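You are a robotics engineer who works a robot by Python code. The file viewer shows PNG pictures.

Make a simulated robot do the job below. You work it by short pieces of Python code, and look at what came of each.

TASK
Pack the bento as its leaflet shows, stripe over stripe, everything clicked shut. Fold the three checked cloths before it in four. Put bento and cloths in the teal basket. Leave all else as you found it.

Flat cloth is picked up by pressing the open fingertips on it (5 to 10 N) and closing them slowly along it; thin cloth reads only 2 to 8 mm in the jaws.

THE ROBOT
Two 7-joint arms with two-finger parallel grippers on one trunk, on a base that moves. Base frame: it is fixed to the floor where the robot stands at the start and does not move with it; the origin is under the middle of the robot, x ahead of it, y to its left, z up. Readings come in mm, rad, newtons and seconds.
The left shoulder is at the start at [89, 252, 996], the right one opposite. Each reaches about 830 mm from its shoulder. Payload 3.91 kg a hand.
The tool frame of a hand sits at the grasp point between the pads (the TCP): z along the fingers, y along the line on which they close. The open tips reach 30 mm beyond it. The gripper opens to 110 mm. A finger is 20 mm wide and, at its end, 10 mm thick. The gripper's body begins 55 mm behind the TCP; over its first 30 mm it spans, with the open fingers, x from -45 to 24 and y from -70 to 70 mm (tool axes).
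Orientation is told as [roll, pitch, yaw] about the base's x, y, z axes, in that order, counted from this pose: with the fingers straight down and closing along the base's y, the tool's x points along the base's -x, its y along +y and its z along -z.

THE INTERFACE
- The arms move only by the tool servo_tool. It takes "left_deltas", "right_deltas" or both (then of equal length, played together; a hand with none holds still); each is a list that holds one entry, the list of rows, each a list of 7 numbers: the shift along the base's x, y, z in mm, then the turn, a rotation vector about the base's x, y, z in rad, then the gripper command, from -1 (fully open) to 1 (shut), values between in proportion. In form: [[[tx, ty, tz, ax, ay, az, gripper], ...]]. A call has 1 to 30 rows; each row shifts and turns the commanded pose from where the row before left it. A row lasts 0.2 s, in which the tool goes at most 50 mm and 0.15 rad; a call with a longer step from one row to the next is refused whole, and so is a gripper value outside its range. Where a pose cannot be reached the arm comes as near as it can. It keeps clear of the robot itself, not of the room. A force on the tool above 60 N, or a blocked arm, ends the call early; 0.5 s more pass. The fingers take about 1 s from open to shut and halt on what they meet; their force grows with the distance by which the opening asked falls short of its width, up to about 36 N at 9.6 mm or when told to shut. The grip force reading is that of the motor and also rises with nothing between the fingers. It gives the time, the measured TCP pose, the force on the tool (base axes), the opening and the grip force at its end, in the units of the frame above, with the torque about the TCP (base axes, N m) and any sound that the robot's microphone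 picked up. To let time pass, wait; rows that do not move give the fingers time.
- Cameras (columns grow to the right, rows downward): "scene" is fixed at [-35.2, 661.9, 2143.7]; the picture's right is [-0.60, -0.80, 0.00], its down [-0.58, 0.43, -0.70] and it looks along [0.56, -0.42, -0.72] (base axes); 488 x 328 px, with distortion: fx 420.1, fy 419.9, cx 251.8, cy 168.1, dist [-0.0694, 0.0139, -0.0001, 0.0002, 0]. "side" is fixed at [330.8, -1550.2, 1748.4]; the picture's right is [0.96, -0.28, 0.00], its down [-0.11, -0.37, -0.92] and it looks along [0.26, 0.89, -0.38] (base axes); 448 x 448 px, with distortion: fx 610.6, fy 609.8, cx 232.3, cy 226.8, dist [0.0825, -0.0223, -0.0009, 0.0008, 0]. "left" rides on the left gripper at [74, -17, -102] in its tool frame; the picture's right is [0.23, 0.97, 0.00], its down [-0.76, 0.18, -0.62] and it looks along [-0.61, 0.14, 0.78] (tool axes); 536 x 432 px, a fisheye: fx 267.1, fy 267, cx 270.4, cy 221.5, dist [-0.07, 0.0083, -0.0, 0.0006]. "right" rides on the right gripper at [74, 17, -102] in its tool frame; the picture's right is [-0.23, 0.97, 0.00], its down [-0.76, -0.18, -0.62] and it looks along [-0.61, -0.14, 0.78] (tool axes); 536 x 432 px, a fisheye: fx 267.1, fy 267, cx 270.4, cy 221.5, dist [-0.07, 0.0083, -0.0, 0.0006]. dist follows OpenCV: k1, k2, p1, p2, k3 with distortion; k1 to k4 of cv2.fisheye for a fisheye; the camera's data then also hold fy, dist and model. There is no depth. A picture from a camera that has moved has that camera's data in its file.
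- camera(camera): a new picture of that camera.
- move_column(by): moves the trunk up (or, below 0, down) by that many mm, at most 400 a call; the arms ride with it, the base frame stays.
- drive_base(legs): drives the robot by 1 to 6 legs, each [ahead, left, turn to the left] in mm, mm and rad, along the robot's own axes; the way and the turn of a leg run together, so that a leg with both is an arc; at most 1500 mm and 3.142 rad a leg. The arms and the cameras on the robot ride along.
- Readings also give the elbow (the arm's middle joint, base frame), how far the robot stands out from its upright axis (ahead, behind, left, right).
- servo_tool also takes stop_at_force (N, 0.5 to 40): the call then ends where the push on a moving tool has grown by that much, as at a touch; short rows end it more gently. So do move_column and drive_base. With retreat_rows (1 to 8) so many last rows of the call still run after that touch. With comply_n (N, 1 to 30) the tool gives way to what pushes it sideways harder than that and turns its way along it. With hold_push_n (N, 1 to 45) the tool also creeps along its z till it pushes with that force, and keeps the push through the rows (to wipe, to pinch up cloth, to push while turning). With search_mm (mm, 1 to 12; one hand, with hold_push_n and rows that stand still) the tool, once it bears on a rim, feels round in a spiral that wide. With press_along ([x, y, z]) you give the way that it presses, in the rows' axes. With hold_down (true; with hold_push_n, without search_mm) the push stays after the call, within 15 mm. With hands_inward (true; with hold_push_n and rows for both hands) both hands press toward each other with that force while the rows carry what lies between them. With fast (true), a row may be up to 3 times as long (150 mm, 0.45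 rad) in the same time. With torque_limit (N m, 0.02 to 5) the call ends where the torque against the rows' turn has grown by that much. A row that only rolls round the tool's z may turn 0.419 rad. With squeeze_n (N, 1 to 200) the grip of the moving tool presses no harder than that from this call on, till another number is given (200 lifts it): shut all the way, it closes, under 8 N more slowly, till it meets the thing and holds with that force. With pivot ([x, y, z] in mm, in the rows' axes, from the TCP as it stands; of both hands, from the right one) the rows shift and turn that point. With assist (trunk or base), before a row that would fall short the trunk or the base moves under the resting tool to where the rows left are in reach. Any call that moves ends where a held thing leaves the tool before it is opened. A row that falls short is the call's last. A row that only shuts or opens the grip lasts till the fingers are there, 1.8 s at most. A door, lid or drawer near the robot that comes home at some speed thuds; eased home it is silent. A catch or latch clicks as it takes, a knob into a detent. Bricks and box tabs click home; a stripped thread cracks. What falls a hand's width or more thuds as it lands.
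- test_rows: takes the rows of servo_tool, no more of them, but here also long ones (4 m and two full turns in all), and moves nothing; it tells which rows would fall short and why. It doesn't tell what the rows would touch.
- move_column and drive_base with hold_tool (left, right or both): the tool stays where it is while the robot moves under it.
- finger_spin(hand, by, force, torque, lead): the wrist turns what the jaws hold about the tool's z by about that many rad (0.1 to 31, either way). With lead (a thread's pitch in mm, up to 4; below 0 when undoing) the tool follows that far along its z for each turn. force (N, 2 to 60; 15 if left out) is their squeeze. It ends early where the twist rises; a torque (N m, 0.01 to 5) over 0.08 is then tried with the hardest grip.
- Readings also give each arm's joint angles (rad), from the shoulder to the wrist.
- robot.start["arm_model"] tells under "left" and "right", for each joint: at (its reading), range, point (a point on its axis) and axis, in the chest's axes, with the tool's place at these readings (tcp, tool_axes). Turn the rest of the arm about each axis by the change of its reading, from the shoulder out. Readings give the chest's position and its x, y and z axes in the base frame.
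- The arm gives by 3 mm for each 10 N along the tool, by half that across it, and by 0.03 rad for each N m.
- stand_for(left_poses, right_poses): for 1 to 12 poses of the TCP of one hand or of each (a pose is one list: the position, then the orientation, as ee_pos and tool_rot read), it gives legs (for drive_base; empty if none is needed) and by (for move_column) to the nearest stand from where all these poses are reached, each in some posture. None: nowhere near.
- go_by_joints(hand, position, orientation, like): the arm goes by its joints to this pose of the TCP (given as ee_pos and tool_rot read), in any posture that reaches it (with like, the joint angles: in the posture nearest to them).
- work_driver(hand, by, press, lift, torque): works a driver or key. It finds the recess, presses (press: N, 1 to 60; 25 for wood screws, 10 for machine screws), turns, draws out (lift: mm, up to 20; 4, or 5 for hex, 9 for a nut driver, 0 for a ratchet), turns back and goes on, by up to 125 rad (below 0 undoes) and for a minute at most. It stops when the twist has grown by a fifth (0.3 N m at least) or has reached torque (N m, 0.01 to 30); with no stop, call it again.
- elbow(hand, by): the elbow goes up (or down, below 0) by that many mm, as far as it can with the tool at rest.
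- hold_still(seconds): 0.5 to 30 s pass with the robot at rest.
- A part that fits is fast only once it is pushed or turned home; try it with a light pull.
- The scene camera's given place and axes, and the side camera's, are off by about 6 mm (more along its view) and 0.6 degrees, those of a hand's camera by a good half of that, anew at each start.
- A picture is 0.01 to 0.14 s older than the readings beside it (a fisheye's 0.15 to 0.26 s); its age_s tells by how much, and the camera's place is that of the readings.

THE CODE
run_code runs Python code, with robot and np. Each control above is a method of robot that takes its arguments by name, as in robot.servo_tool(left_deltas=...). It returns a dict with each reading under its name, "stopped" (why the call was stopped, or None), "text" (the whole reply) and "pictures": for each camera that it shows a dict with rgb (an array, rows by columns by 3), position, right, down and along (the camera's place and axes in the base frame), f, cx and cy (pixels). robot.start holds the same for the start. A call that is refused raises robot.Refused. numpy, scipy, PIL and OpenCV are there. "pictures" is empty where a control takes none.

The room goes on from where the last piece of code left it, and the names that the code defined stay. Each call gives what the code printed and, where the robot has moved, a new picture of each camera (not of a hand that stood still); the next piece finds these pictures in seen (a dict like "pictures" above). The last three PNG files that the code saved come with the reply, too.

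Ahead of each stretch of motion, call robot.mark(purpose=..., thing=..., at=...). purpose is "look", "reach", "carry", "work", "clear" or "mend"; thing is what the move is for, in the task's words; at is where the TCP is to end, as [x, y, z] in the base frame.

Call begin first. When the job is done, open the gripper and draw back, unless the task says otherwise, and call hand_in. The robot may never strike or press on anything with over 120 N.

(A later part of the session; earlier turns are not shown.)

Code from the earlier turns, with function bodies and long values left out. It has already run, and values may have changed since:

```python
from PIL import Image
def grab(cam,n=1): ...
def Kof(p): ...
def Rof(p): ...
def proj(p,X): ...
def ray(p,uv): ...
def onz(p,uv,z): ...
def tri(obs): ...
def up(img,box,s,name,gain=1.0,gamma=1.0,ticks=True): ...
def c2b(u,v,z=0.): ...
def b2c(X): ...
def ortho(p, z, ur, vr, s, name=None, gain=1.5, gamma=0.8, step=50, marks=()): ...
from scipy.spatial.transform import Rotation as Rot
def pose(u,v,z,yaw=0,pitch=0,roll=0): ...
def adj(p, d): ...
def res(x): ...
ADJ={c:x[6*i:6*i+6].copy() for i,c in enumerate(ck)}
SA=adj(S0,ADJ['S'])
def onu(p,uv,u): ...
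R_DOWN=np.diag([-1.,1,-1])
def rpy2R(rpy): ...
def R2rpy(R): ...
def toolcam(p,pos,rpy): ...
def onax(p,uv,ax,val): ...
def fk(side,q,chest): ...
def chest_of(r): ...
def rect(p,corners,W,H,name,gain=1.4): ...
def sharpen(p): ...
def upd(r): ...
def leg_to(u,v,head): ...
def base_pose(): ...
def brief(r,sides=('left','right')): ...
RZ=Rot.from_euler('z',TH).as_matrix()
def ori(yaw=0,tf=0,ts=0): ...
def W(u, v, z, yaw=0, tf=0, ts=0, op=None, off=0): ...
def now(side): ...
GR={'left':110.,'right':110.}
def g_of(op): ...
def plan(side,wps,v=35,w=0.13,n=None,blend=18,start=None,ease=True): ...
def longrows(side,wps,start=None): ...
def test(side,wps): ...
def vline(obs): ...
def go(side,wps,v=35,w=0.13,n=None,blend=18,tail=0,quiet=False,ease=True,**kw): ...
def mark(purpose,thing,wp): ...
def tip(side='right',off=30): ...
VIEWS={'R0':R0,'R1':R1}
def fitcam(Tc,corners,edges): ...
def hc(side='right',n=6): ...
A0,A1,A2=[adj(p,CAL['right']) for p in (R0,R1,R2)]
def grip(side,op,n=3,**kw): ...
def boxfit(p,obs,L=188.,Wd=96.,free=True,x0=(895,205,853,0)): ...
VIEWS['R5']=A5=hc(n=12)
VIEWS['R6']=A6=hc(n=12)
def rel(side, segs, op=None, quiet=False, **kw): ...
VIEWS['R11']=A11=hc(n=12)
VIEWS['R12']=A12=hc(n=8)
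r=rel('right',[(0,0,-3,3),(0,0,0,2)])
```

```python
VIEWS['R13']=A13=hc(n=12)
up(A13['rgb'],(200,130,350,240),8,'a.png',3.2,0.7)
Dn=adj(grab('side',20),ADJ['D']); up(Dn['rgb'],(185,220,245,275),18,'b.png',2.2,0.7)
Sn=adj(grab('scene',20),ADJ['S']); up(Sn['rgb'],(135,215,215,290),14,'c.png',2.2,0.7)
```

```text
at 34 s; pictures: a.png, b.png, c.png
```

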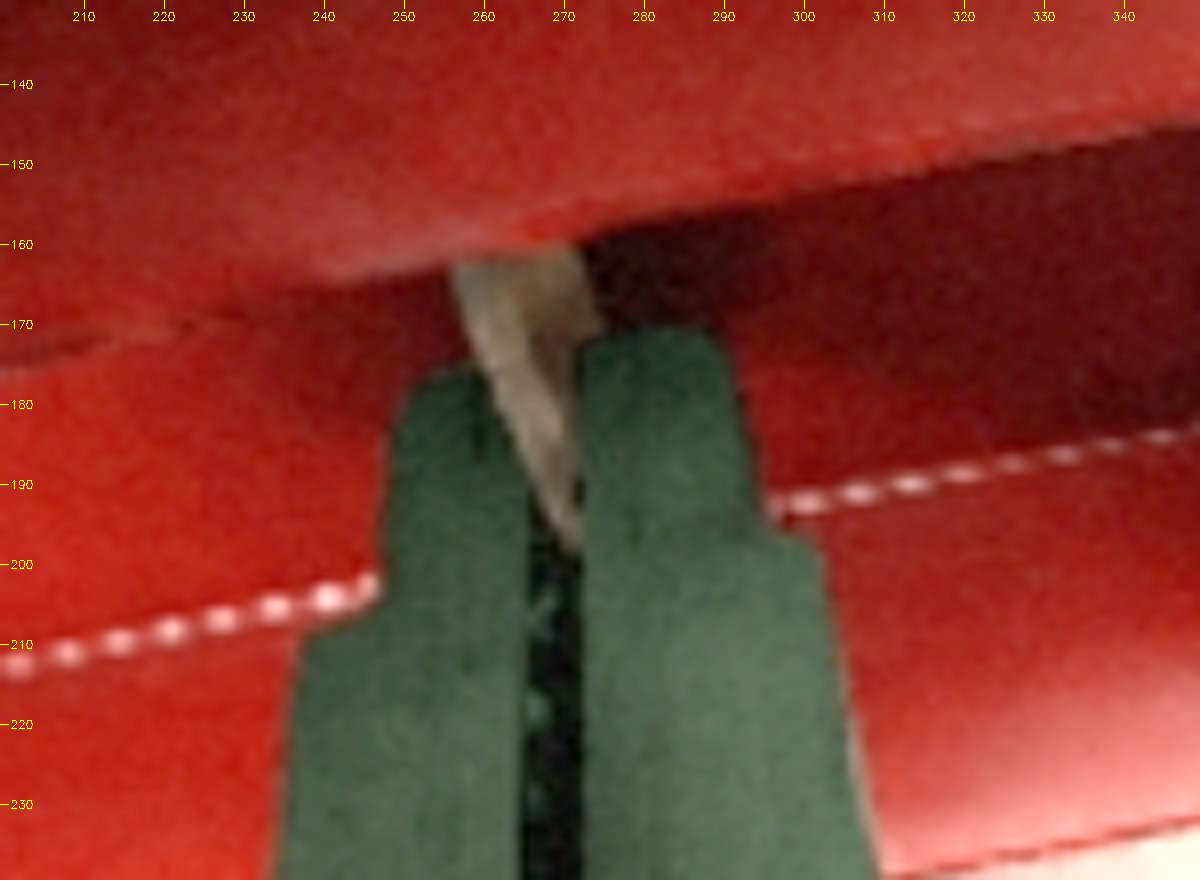

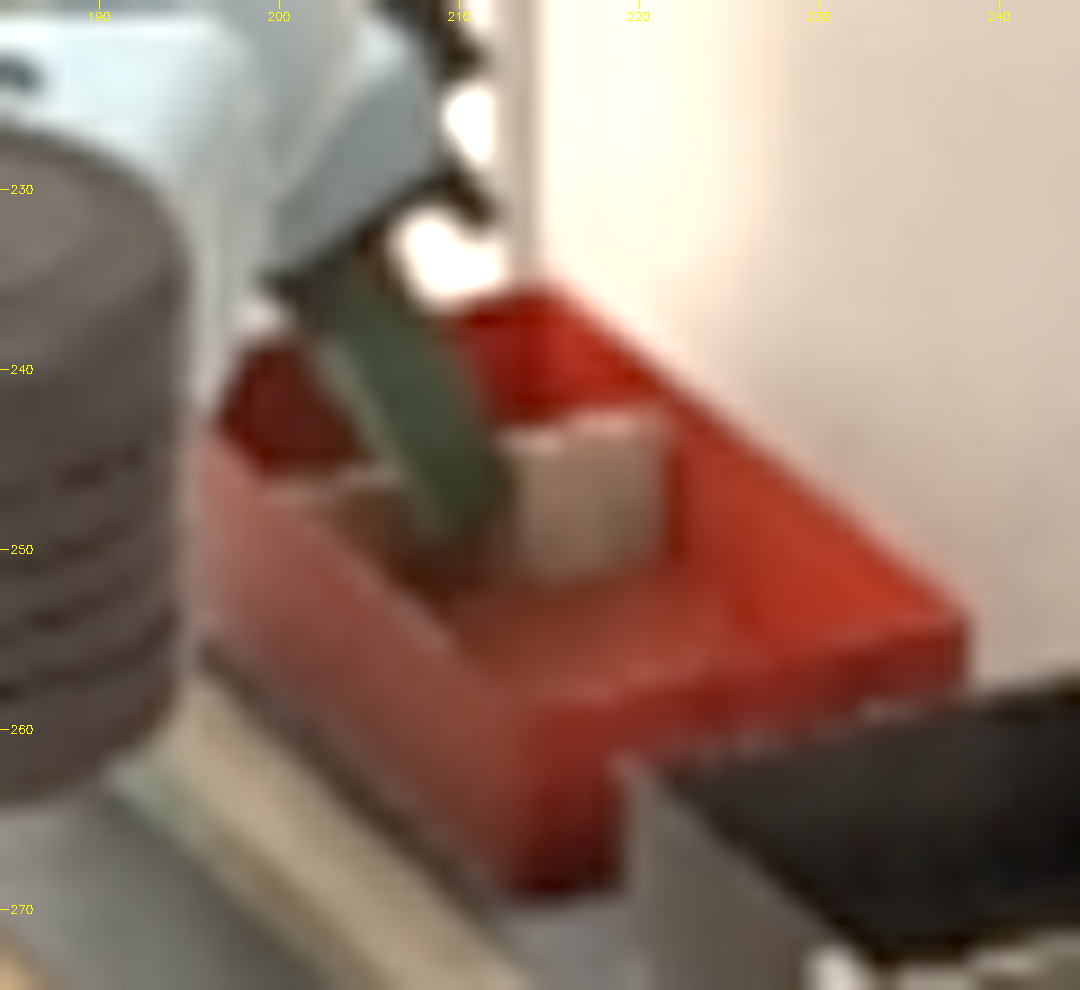

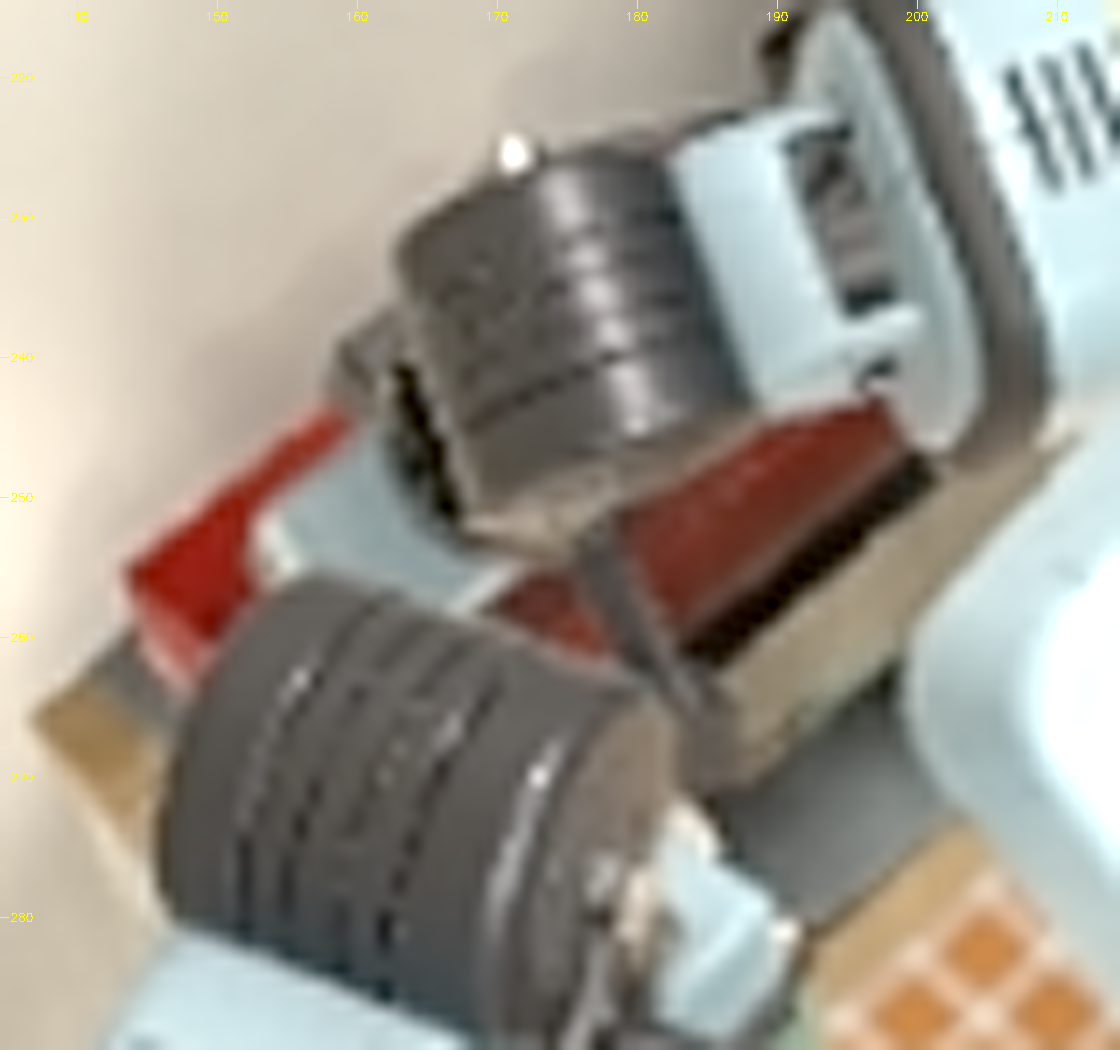

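```python
r=rel('right',[(0,0,0,8)],hold_push_n=24,press_along=[0,0,-1])
print(r['text'][-300:])
```

```text
t 36.0 stopped: None
  right uvz [878.6 242.9 858.6] rpy_c [  0.7 -26.5  -0.7] F_uvz [ 2.4  0.  23.5] T [-0.01, -0.4, -0.02] open 1.8 gf 36.3 q [2.2, 0.09, -1.47, 1.17, 1.1, -1.5, 1.22] elb [659.3 -33.3 999.1]
  | right joints allow a turn about the tool's z of: [2.443, -4.189] | stops so far: 1
  tip [892.  243.1 831.7]
l's z of: [2.443, -4.189]
trunk travel left (down, up): [-254.0, 261.0]
robot x, y, heading: [173.1, 199.4, 0.326]
stands out: [700.0, 320.0, 510.0, 320.0]
chest position: [239.3, 223.0, 1006.8]
chest axes: [[0.7675, 0.2582, -0.5867], [-0.3189, 0.9478, 0.0], [0.5561, 0.1871, 0.8098]]
stops so far: 1
at 36 s; pictures: scene, side
```

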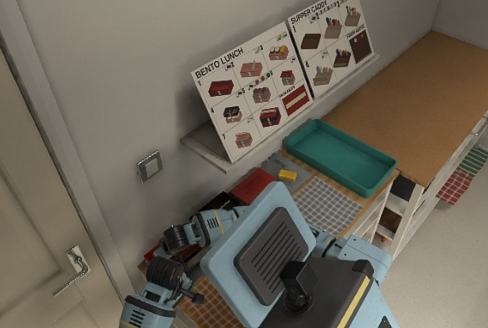

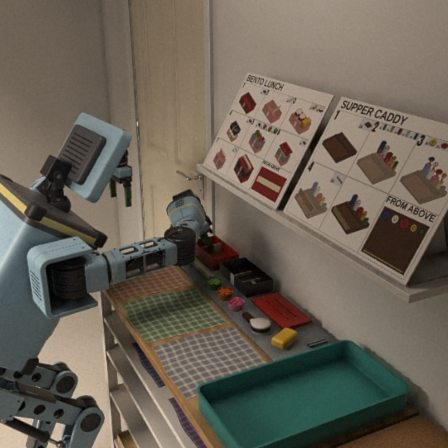

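```python
ortho(A2,830,(740,900),(-450,-250),6,'a.png',1.6,0.8,step=20)
ortho(A1,830,(740,900),(-450,-250),6,'b.png',1.6,0.8,step=20)
ortho(SA,835,(740,900),(-450,-250),6,'c.png',1.6,0.8,step=20);
```

```text
at 36 s; pictures: a.png, b.png, c.png
```

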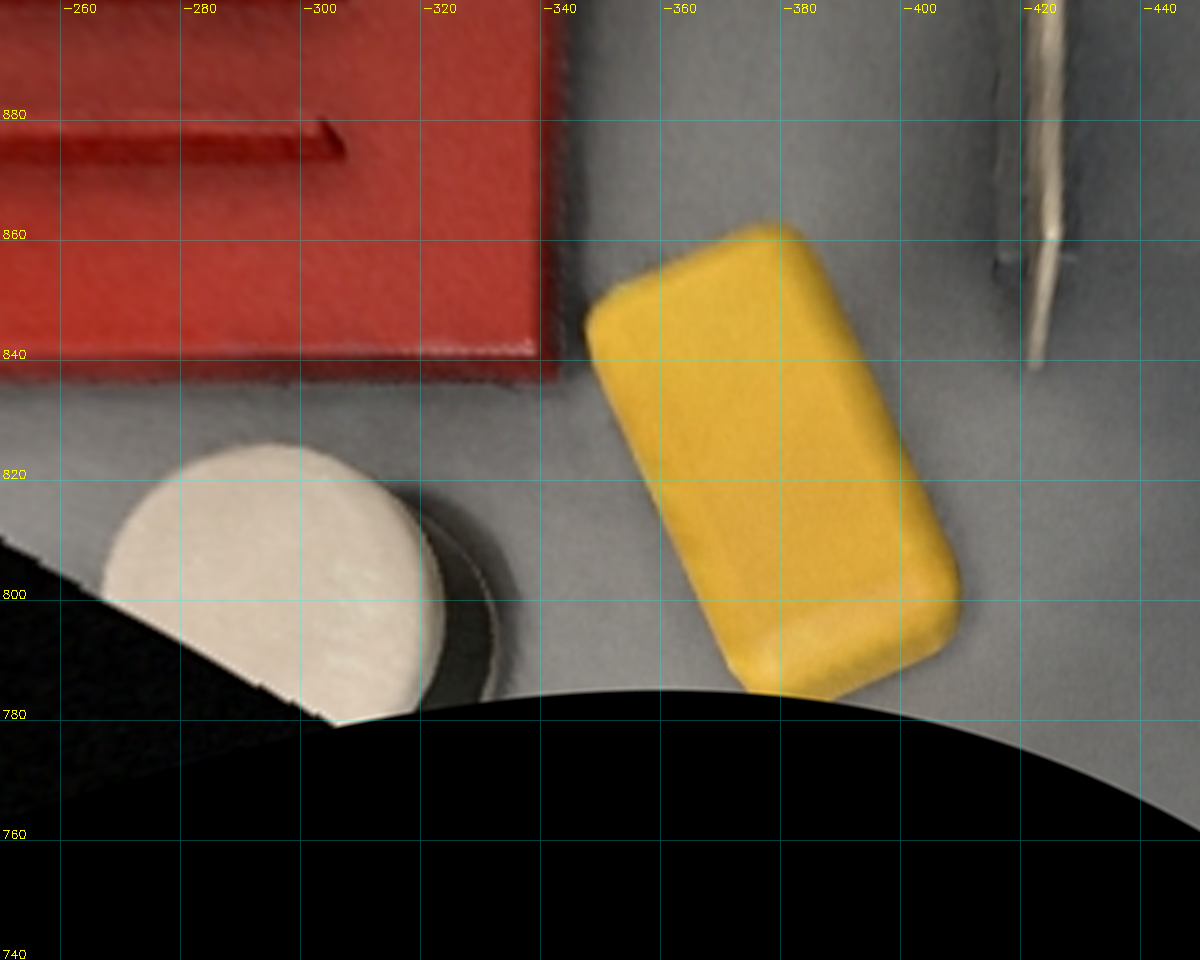

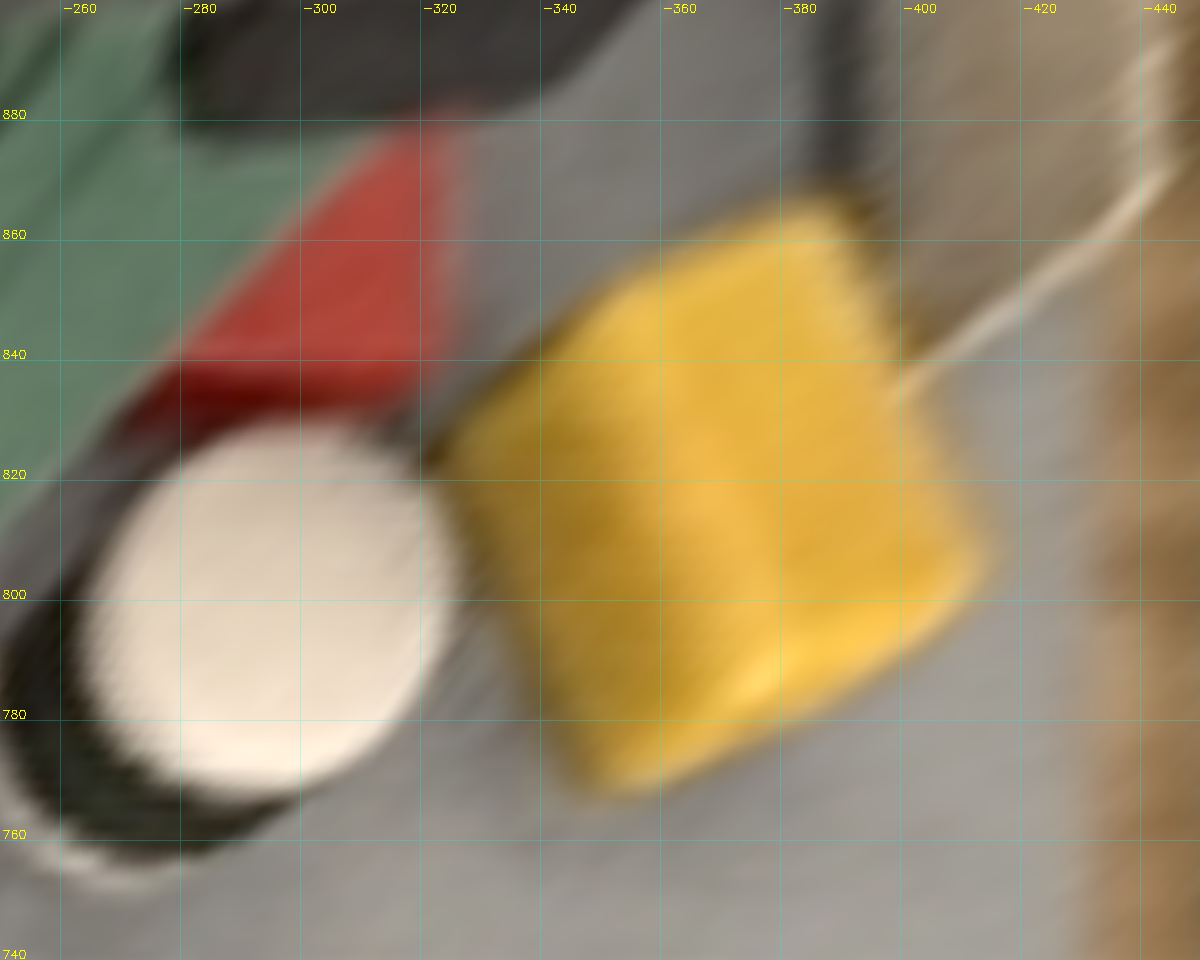

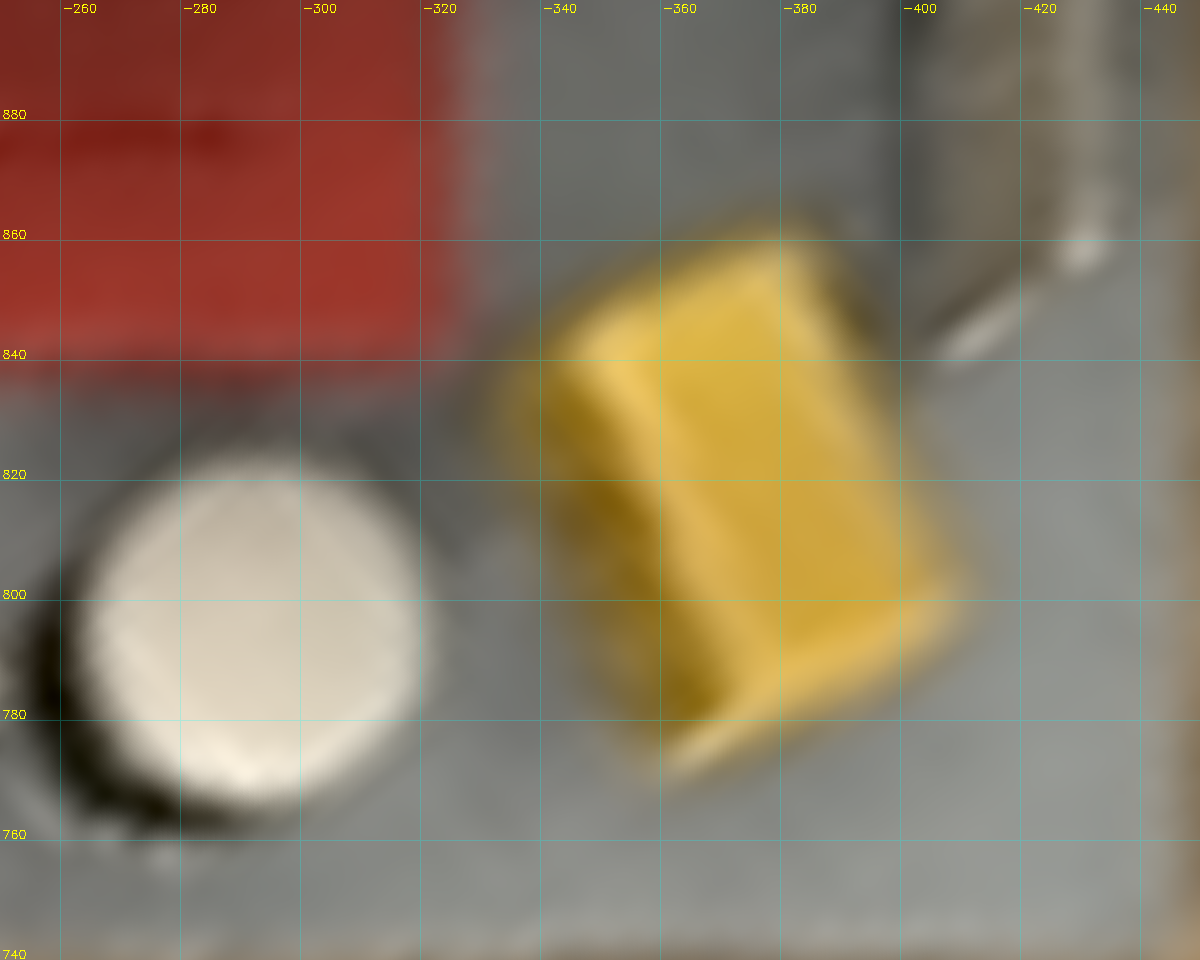

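```python
def ori2(yaw,tp,tr=0):
    # yaw, then lean about the hand's own closing axis (tp>0: top leans toward the camera side), then roll
    return RZ@Rot.from_euler('z',yaw,degrees=True).as_matrix()@Rot.from_euler('y',-tp,degrees=True).as_matrix()@Rot.from_euler('x',tr,degrees=True).as_matrix()@R_DOWN
def T(u,v,z,yaw=0,tp=0,tr=0,op=None,off=30):
    R=ori2(yaw,tp,tr); return (c2b(u,v,z)-R[:,2]*off,R,op)
mark('clear','divider',T(888,243,885,0,25))
r=rel('right',[(0,0,6.5,2)])
r=grip('right',16,n=2)
t=tip()
r=go('right',[T(t[0]-1,t[1],868,0,25)],v=16,ease=False)
VIEWS['R14']=A14=hc(n=8)
up(A14['rgb'],(60,40,400,260),4,'a.png',2.6,0.8)
mark('reach','egg',T(822,-378,824,24,12))
r=go('right',[T(860,200,900,0,22),T(800,-200,900,14,14,op=56),T(815,-381,868,24,12,op=58)],v=44,blend=25)
VIEWS['R15']=A15=hc(n=8)
ortho(A15,830,(740,900),(-450,-250),6,'b.png',1.6,0.8,step=20);
```

```text
t 36.7 stopped: None
  right uvz [878.7 243.2 858.8] rpy_c [  0.3 -26.4  -0.6] F_uvz [ 0.8  0.6 12.6] T [-0.03, -0.55, -0.04] open 1.8 gf 36.2 q [2.2, 0.09, -1.46, 1.17, 1.1, -1.5, 1.21] elb [659.4 -32.2 998.9]
  | right joints allow a turn about the tool's z of: [2.269, -4.189] | stops so far: 1
  tip [892.1 243.2 831.9]
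t 38.4 stopped: None
  right uvz [879.4 243.5 859.1] rpy_c [  0.3 -26.4  -0.6] F_uvz [-0.3  0.1 -0.2] T [-0.02, -0.04, 0.0] open 16.1 gf 0.0 q [2.2, 0.08, -1.46, 1.17, 1.1, -1.5, 1.21] elb [659.4 -32.2 998.9]
  | right joints allow a turn about the tool's z of: [1.92, -4.189] | stops so far: 1
t 39.5 stopped: None
  right uvz [878.5 243.  887.3] rpy_c [  0.1 -23.8  -0.1] F_uvz [-0.1  0.  -0.2] T [-0.0, -0.01, 0.0] open 16.1 gf 0.0 q [2.24, 0.06, -1.42, 1.12, 1.16, -1.56, 1.15] elb [ 657.9  -25.9 1013.9]
  | right joints allow a turn about the tool's z of: [1.92, -4.189] | stops so far: 1
t 43.3 stopped: None
  right uvz [ 809.4 -383.9  896.9] rpy_c [  0.1 -12.   24.3] F_uvz [ 0.9  0.1 -1.2] T [-0.01, 0.12, 0.01] open 59.0 gf 0.2 q [2.15, 1.32, -1.22, 1.23, 1.54, -1.66, -0.39] elb [ 477.4 -375.2  999.1]
  | right joints allow a turn about the tool's z of: [3.316, -2.618] | stops so far: 1
at 43 s; pictures: scene, right, side, a.png, b.png
```

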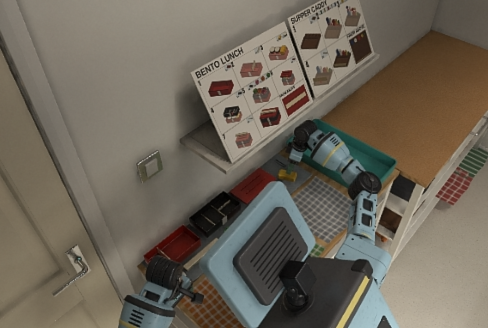

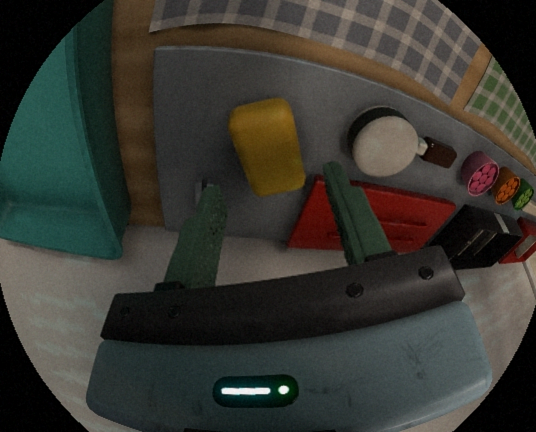

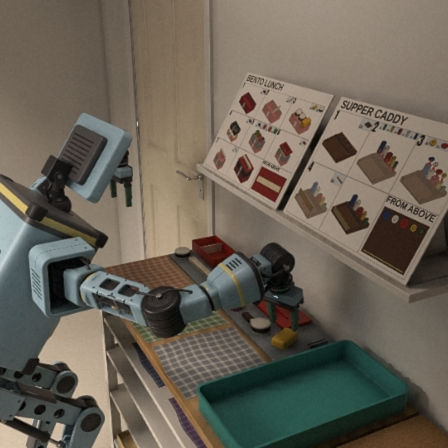

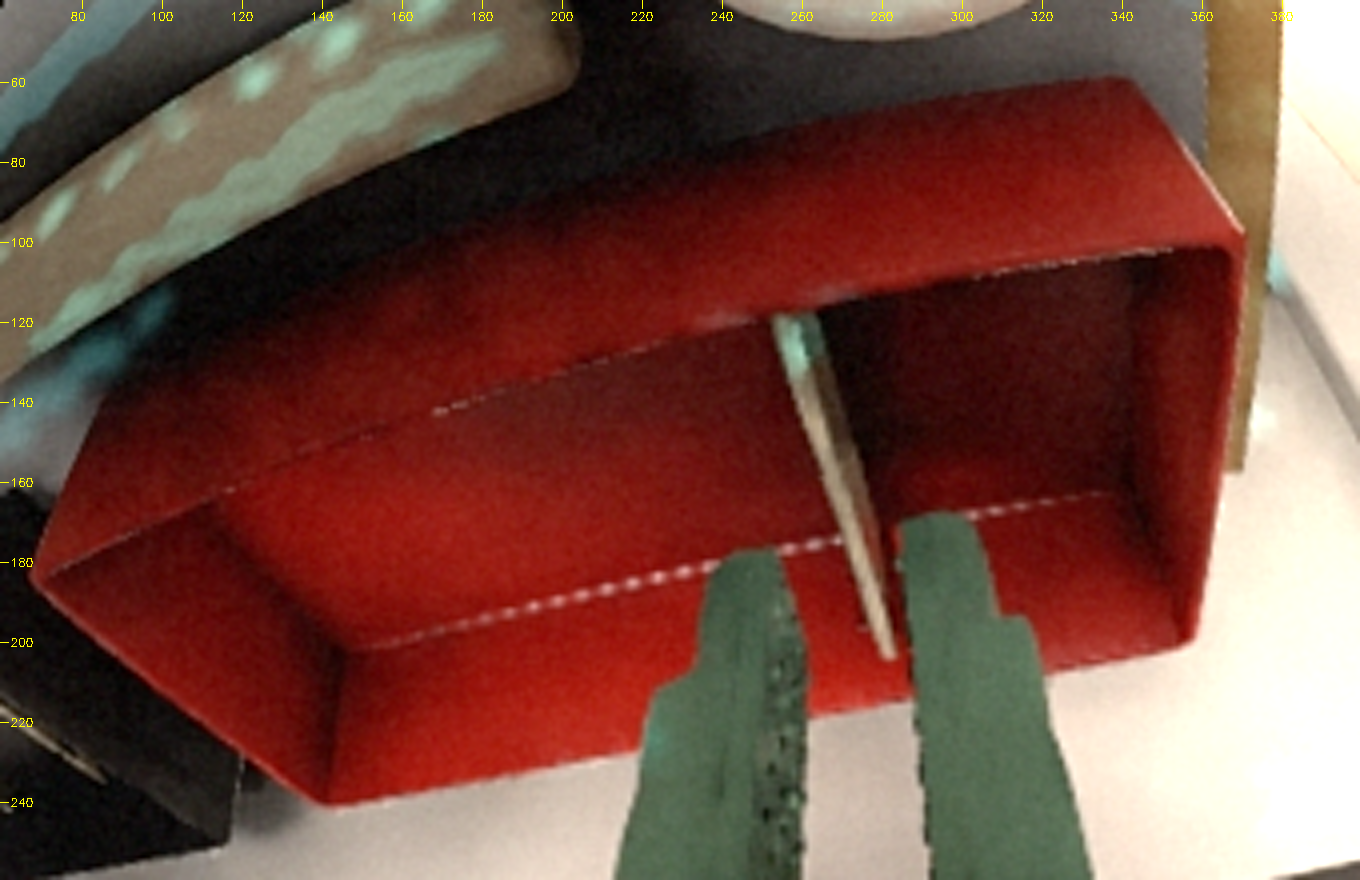

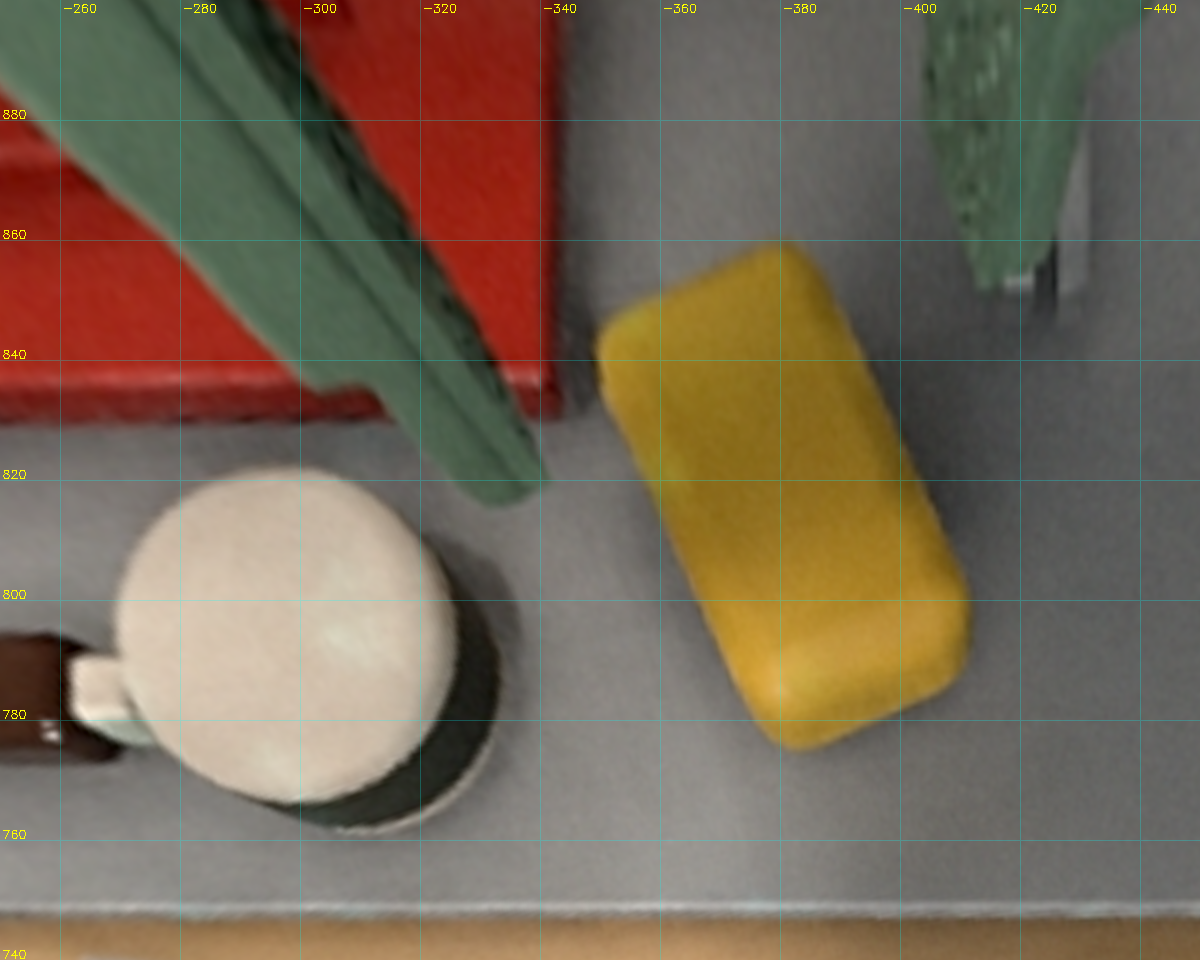

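```python
r=go('right',[T(820.5,-379.5,845,24.5,12),T(821.5,-379.2,822.5,24.5,12,op=52)],v=15,blend=6)
print(tip())
r=grip('right',0,n=1,squeeze_n=12)
print(tip())
VIEWS['R16']=A16=hc(n=6)
up(A16['rgb'],(180,70,370,280),6,'a.png',2.0,0.8)
```

```text
t 44.6 stopped: None
  right uvz [ 815.7 -381.3  851.4] rpy_c [  0.  -11.9  24.3] F_uvz [ 0.9  0.  -1.2] T [0.01, 0.11, 0.02] open 52.0 gf 0.0 q [2.05, 1.32, -1.23, 1.24, 1.55, -1.55, -0.39] elb [ 476.3 -376.1  988. ]
  | right joints allow a turn about the tool's z of: [3.316, -2.618] | stops so far: 1
[ 821.4 -378.8  822. ]
t 45.7 stopped: None
  right uvz [ 815.9 -381.4  851.6] rpy_c [ -0.4 -12.   24.4] F_uvz [ 1.   0.1 -1.2] T [-0.03, 0.13, 0.02] open 42.9 gf 9.5 q [2.05, 1.33, -1.23, 1.24, 1.55, -1.54, -0.39] elb [ 475.4 -375.8  988.2]
  | right joints allow a turn about the tool's z of: [3.316, -2.618] | stops so far: 1
[ 821.7 -379.   822.3]
at 46 s; pictures: scene, right, side, a.png
```

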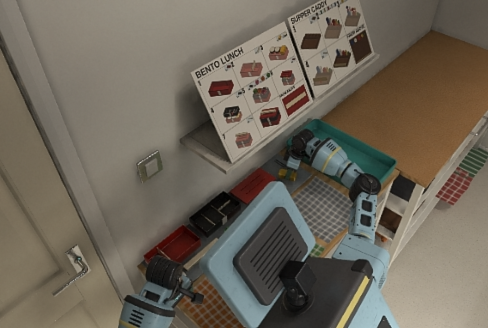

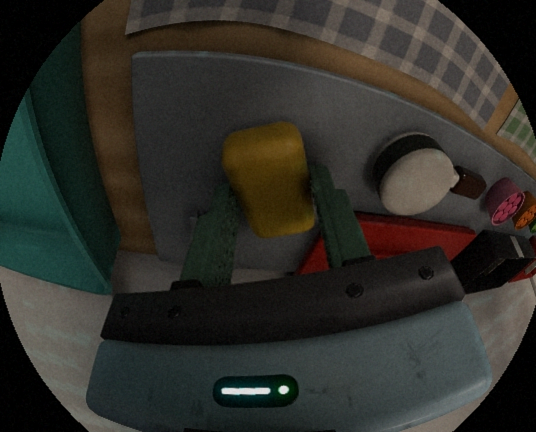

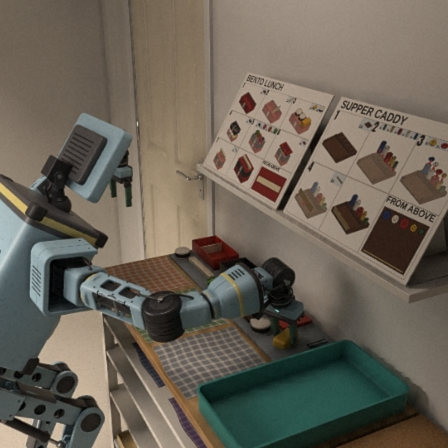

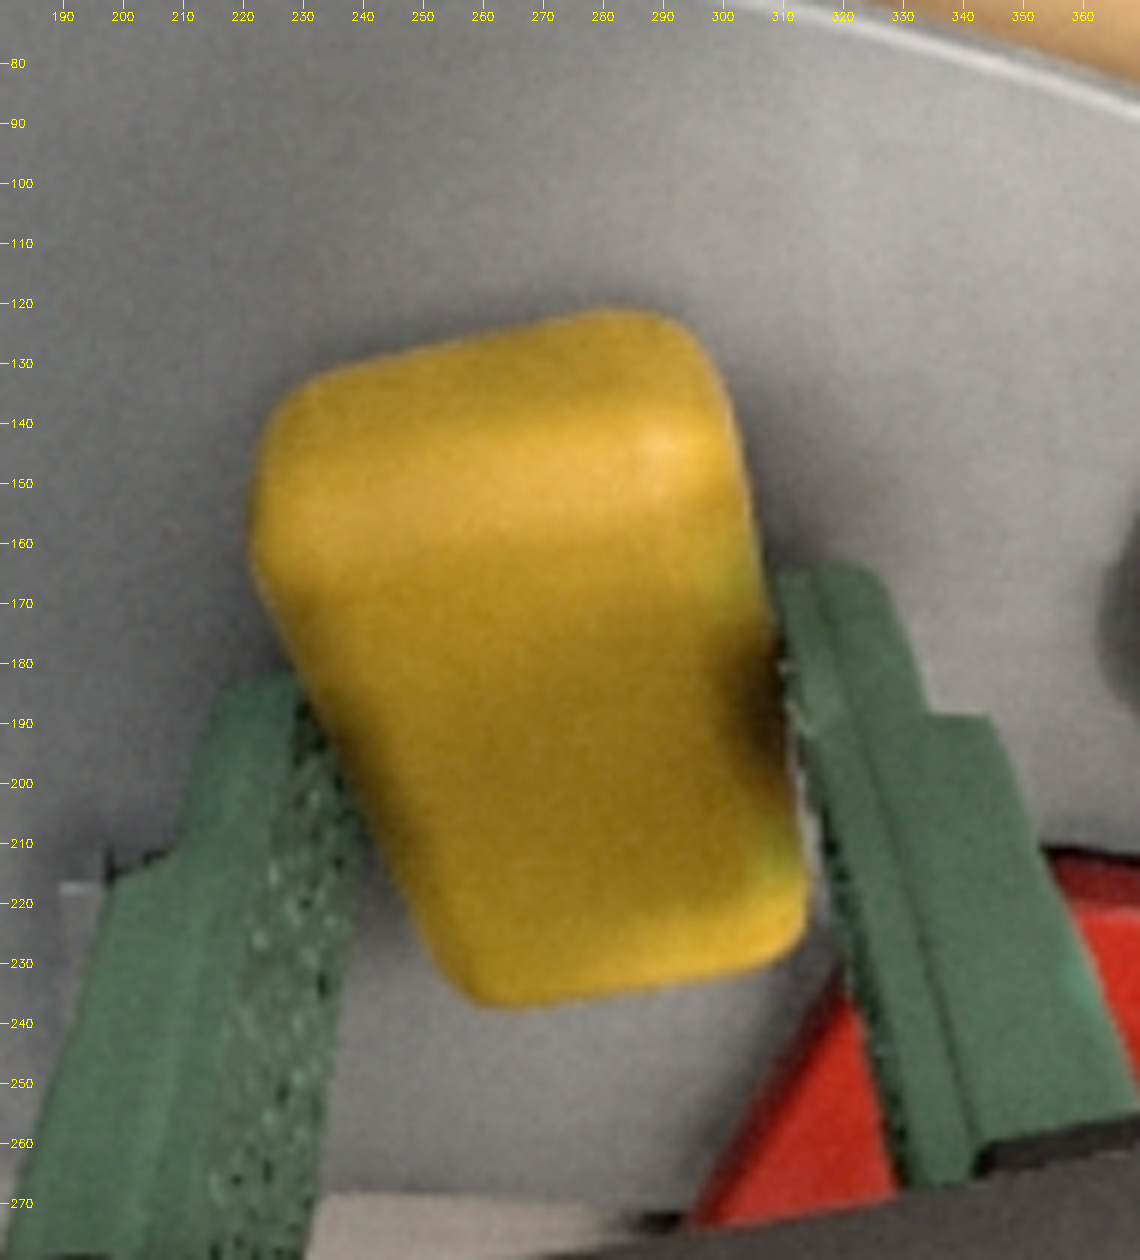

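```python
ob=[((-1,1,0,0,0),(370.7,97)),((1,1,0,0,0),(358.5,200.7)),((1,-1,0,0,0),(140.5,241.5)),((-1,-1,0,0,0),(66.8,183.5)),((-1,1,-45,0,0),(342.5,58))]
boxfit(A14,ob);boxfit(A14,ob,free=False)
print(b2c(onz(A14,[(256,119),(282,203.5)],843)))
mark('carry','egg',T(892,271,853,0,12))
r=go('right',[T(821.7,-379,850,24.4,12)],v=14,ease=False)
if r['right_opening']>38:
    wps=[T(812,-360,872,22,12),T(800,-100,890,8,12),T(850,230,892,0,12),T(892,271,882,-0.4,12)]
    print(test('right',wps))
    r=go('right',wps,v=42,blend=22)
print(tip())
VIEWS['R17']=A17=hc(n=8)
up(A17['rgb'],(60,40,400,270),4,'a.png',2.4,0.8)
```

```text
box [892.8 206.7 850.1] yaw,rx,ry [-0.61, -0.58, -0.48] [188.1  96.5] res [-0.   0.3  0.  -0.  -0.2  0.2  0.3 -0.1 -0.  -0.5  0.   0.2 -0.3 -0.3]
box [892.6 206.2 850.3] yaw,rx,ry [-0.22, -0.0, -0.0] [188.2  96.6] res [-0.3  0.9  0.2  0.3  0.  -0.7  0.   0.1  0.2 -1.1  0.1  0.2 -0.  -0. ]
[[852.6 243.8 843. ]
 [937.2 242.4 843. ]]
t 46.5 stopped: None
  right uvz [ 816.2 -382.2  880. ] rpy_c [  0.1 -11.8  24.2] F_uvz [ 1.   0.3 -2. ] T [-0.03, 0.14, 0.01] open 42.6 gf 10.9 q [2.1, 1.31, -1.2, 1.21, 1.53, -1.63, -0.39] elb [ 482.  -373.3  994. ]
  | right joints allow a turn about the tool's z of: [3.316, -2.618] | stops so far: 1
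every row is in reach
t 50.8 stopped: None
  right uvz [885.4 271.4 910.6] rpy_c [  0.  -12.   -0.2] F_uvz [ 0.5  0.2 -0.5] T [-0.01, 0.08, 0.0] open 42.6 gf 10.4 q [2.33, -0.2, -1.38, 0.55, 1.33, -1.63, 0.87] elb [ 630.7   58.3 1040. ]
  | right joints allow a turn about the tool's z of: [2.094, -3.84] | stops so far: 1
[891.6 271.4 881.3]
at 51 s; pictures: scene, right, side, a.png
```

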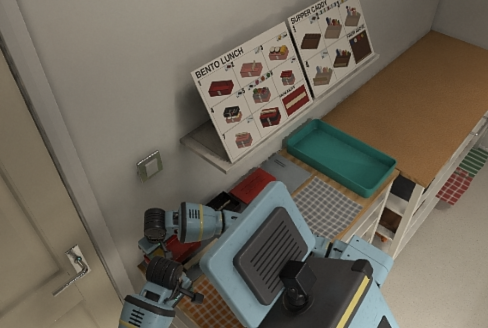

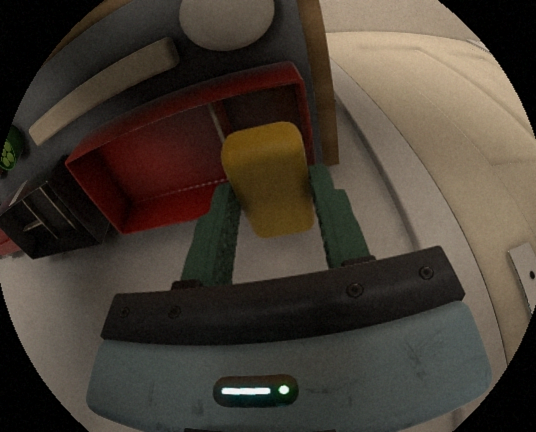

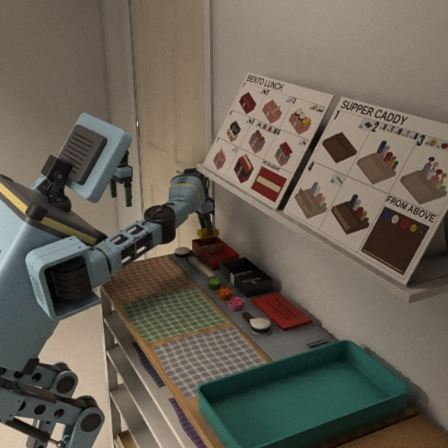

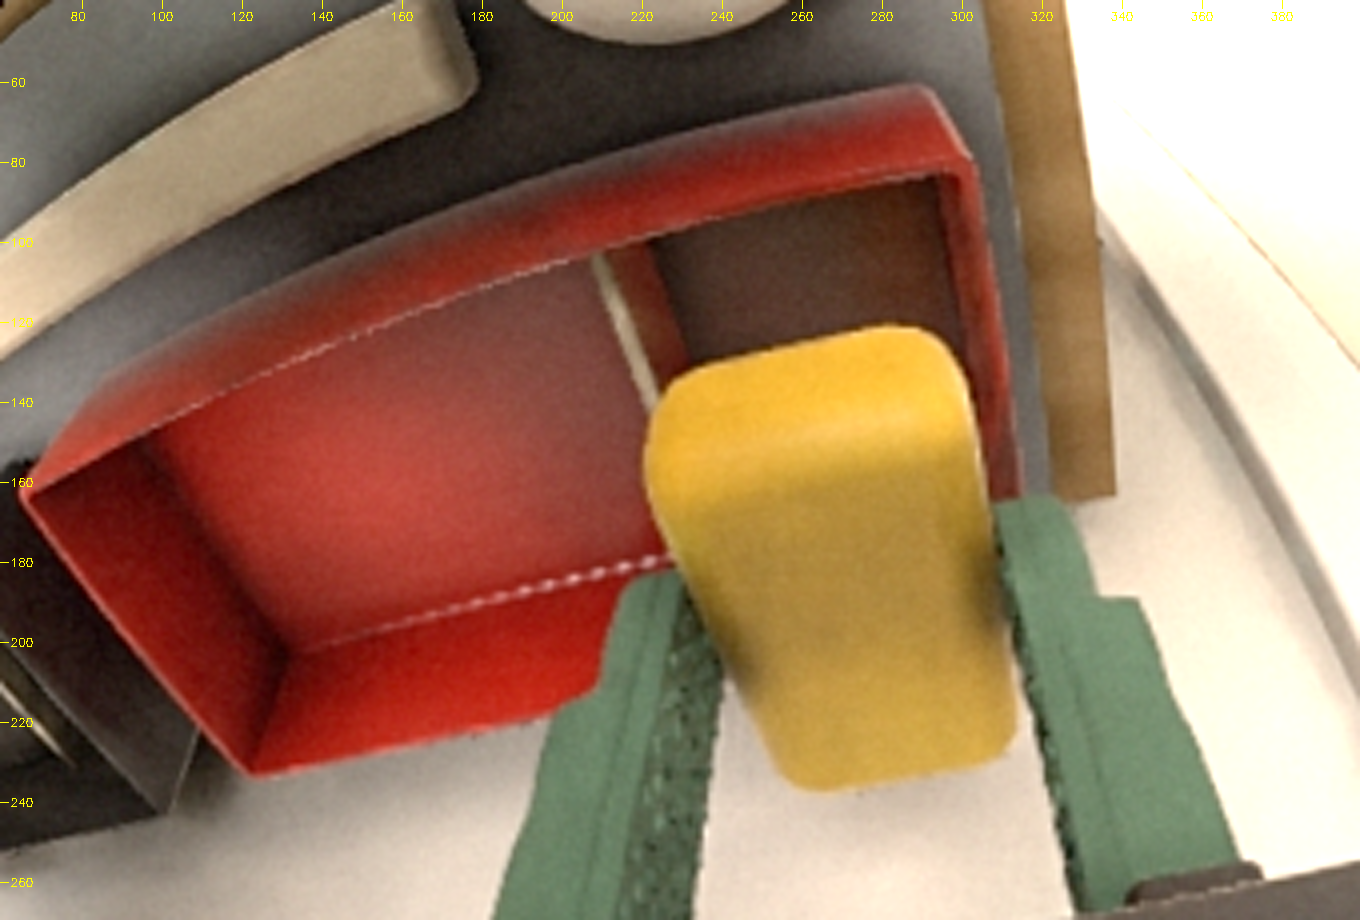

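```python
ob=[((-1,1,0,0,0),(303,78)),((1,-1,0,0,0),(122,233.5)),((-1,-1,0,0,0),(64,162.5)),((-1,1,-45,0,0),(291,60))]
bx=boxfit(A17,ob,free=False)
t=tip()
print('egg near/far',b2c(onz(A17,[(258,125)],t[2]-13)),b2c(onz(A17,[(285,234.5)],t[2]+9)))
print('div',b2c(onz(A17,[(208.5,103),(222,138)],bx[2]-6.5)),'left wall in',b2c(onz(A17,[(299.5,82.5)],bx[2])))
```

```text
box [889.5 206.3 849.4] yaw,rx,ry [-0.75, -0.0, -0.0] [187.9  96.5] res [-1.   0.4 -0.2  0.   0.2  0.   1.3 -0.6 -0.1  0.2 -0.  -0. ]
egg near/far [[857.1 272.  868.3]] [[925.8 271.5 890.3]]
div [[846.5 243.9 842.9]
 [874.1 243.4 842.9]] left wall in [[844.8 299.1 849.4]]
at 51 s; pictures: none, as the robot has not moved
```

```python
r=go('right',[T(889.7,272.0,868,-0.6,12),T(889.7,272.0,852.5,-0.6,12)],v=5,blend=0,ease=False,stop_at_force=4)
print(tip())
if not r['stopped']:
    GR['right']=43
    r=grip('right',52,n=2)
VIEWS['R18']=A18=hc(n=6)
up(A18['rgb'],(60,60,400,290),4,'a.png',2.4,0.8)
```

```text
t 52.4 stopped: None
  right uvz [884.4 272.2 882.1] rpy_c [  0.  -12.   -0.3] F_uvz [ 0.1 -0.  -0.7] T [-0.01, 0.01, 0.0] open 42.6 gf 10.6 q [2.27, -0.17, -1.39, 0.62, 1.31, -1.6, 0.91] elb [ 636.2   48.9 1023.1]
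  | right joints allow a turn about the tool's z of: [2.094, -3.84] | stops so far: 1
[890.7 272.2 852.8]
t 53.2 stopped: None
  right uvz [883.8 272.8 881.9] rpy_c [  0.  -12.1  -0.3] F_uvz [-0.1  0.3  0. ] T [-0.04, -0.01, -0.01] open 51.5 gf 0.1 q [2.27, -0.17, -1.39, 0.63, 1.31, -1.6, 0.91] elb [ 636.2   48.9 1023.1]
  | right joints allow a turn about the tool's z of: [2.094, -3.84] | stops so far: 1
at 53 s; pictures: scene, right, side, a.png
```

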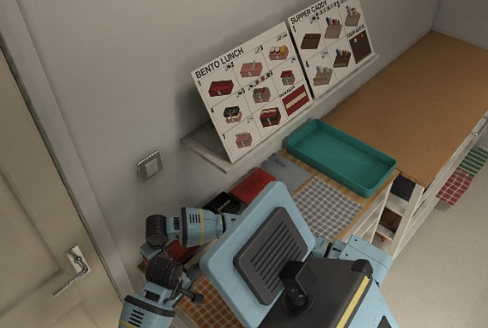

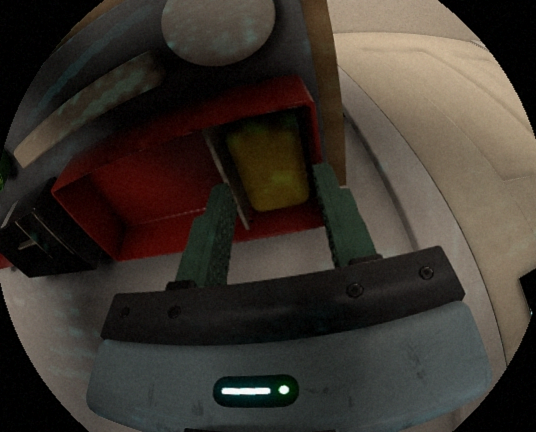

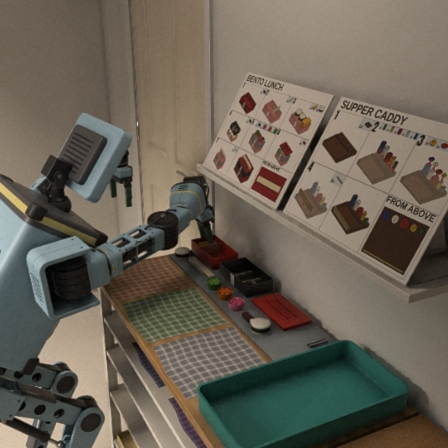

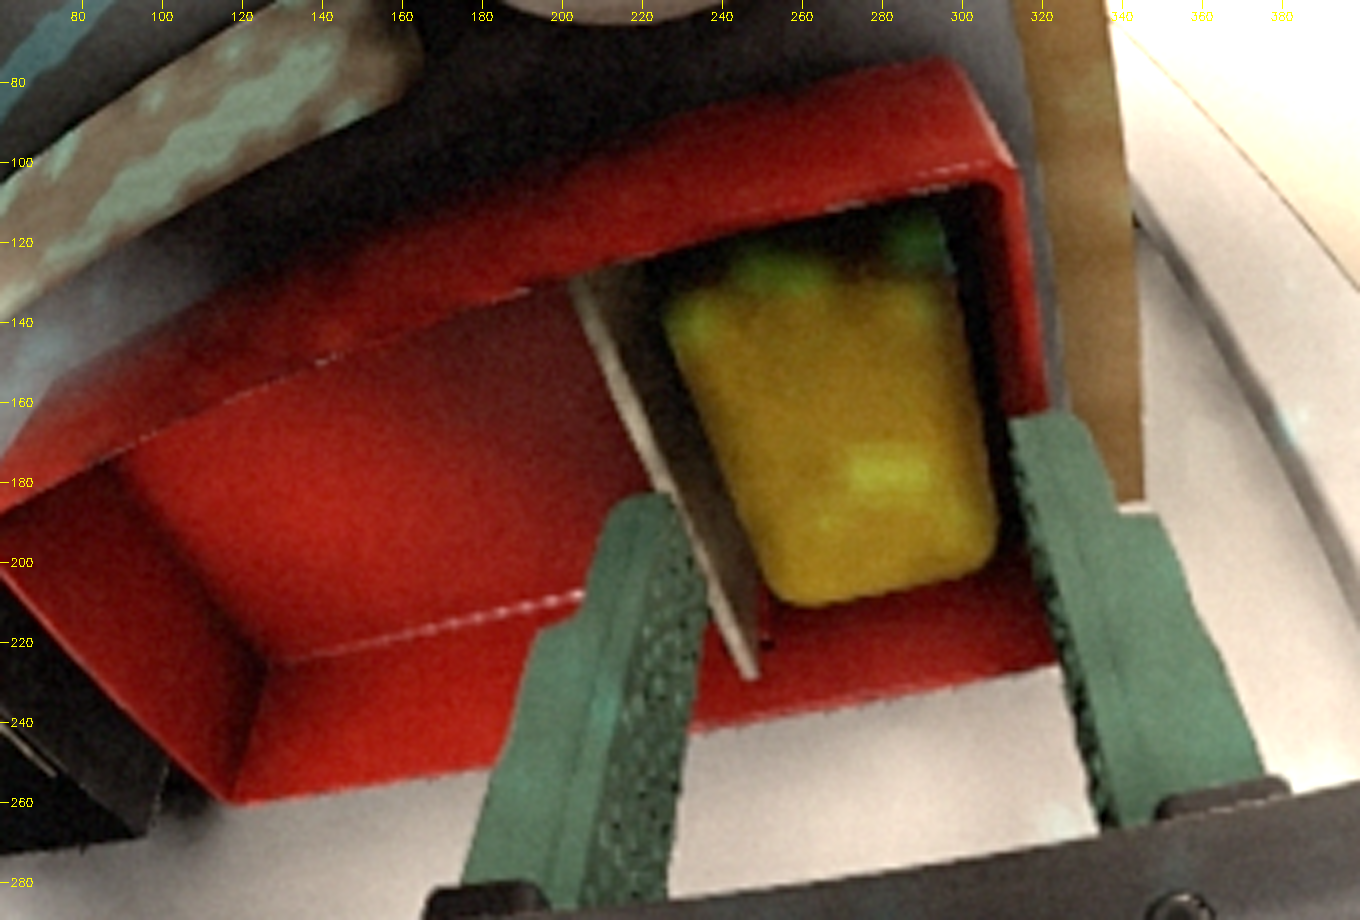

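```python
a=ortho(A18,828,(745,865),(200,330),5,None,2.2,0.8,step=20); b=ortho(A17,828,(745,865),(200,330),5,None,2.0,0.8,step=20)
Image.fromarray(np.hstack([a,b])).save('a.png')
up(A15['rgb'],(335,90,536,240),6,'b.png',2.2,0.8)
```

```text
at 53 s; pictures: a.png, b.png
```

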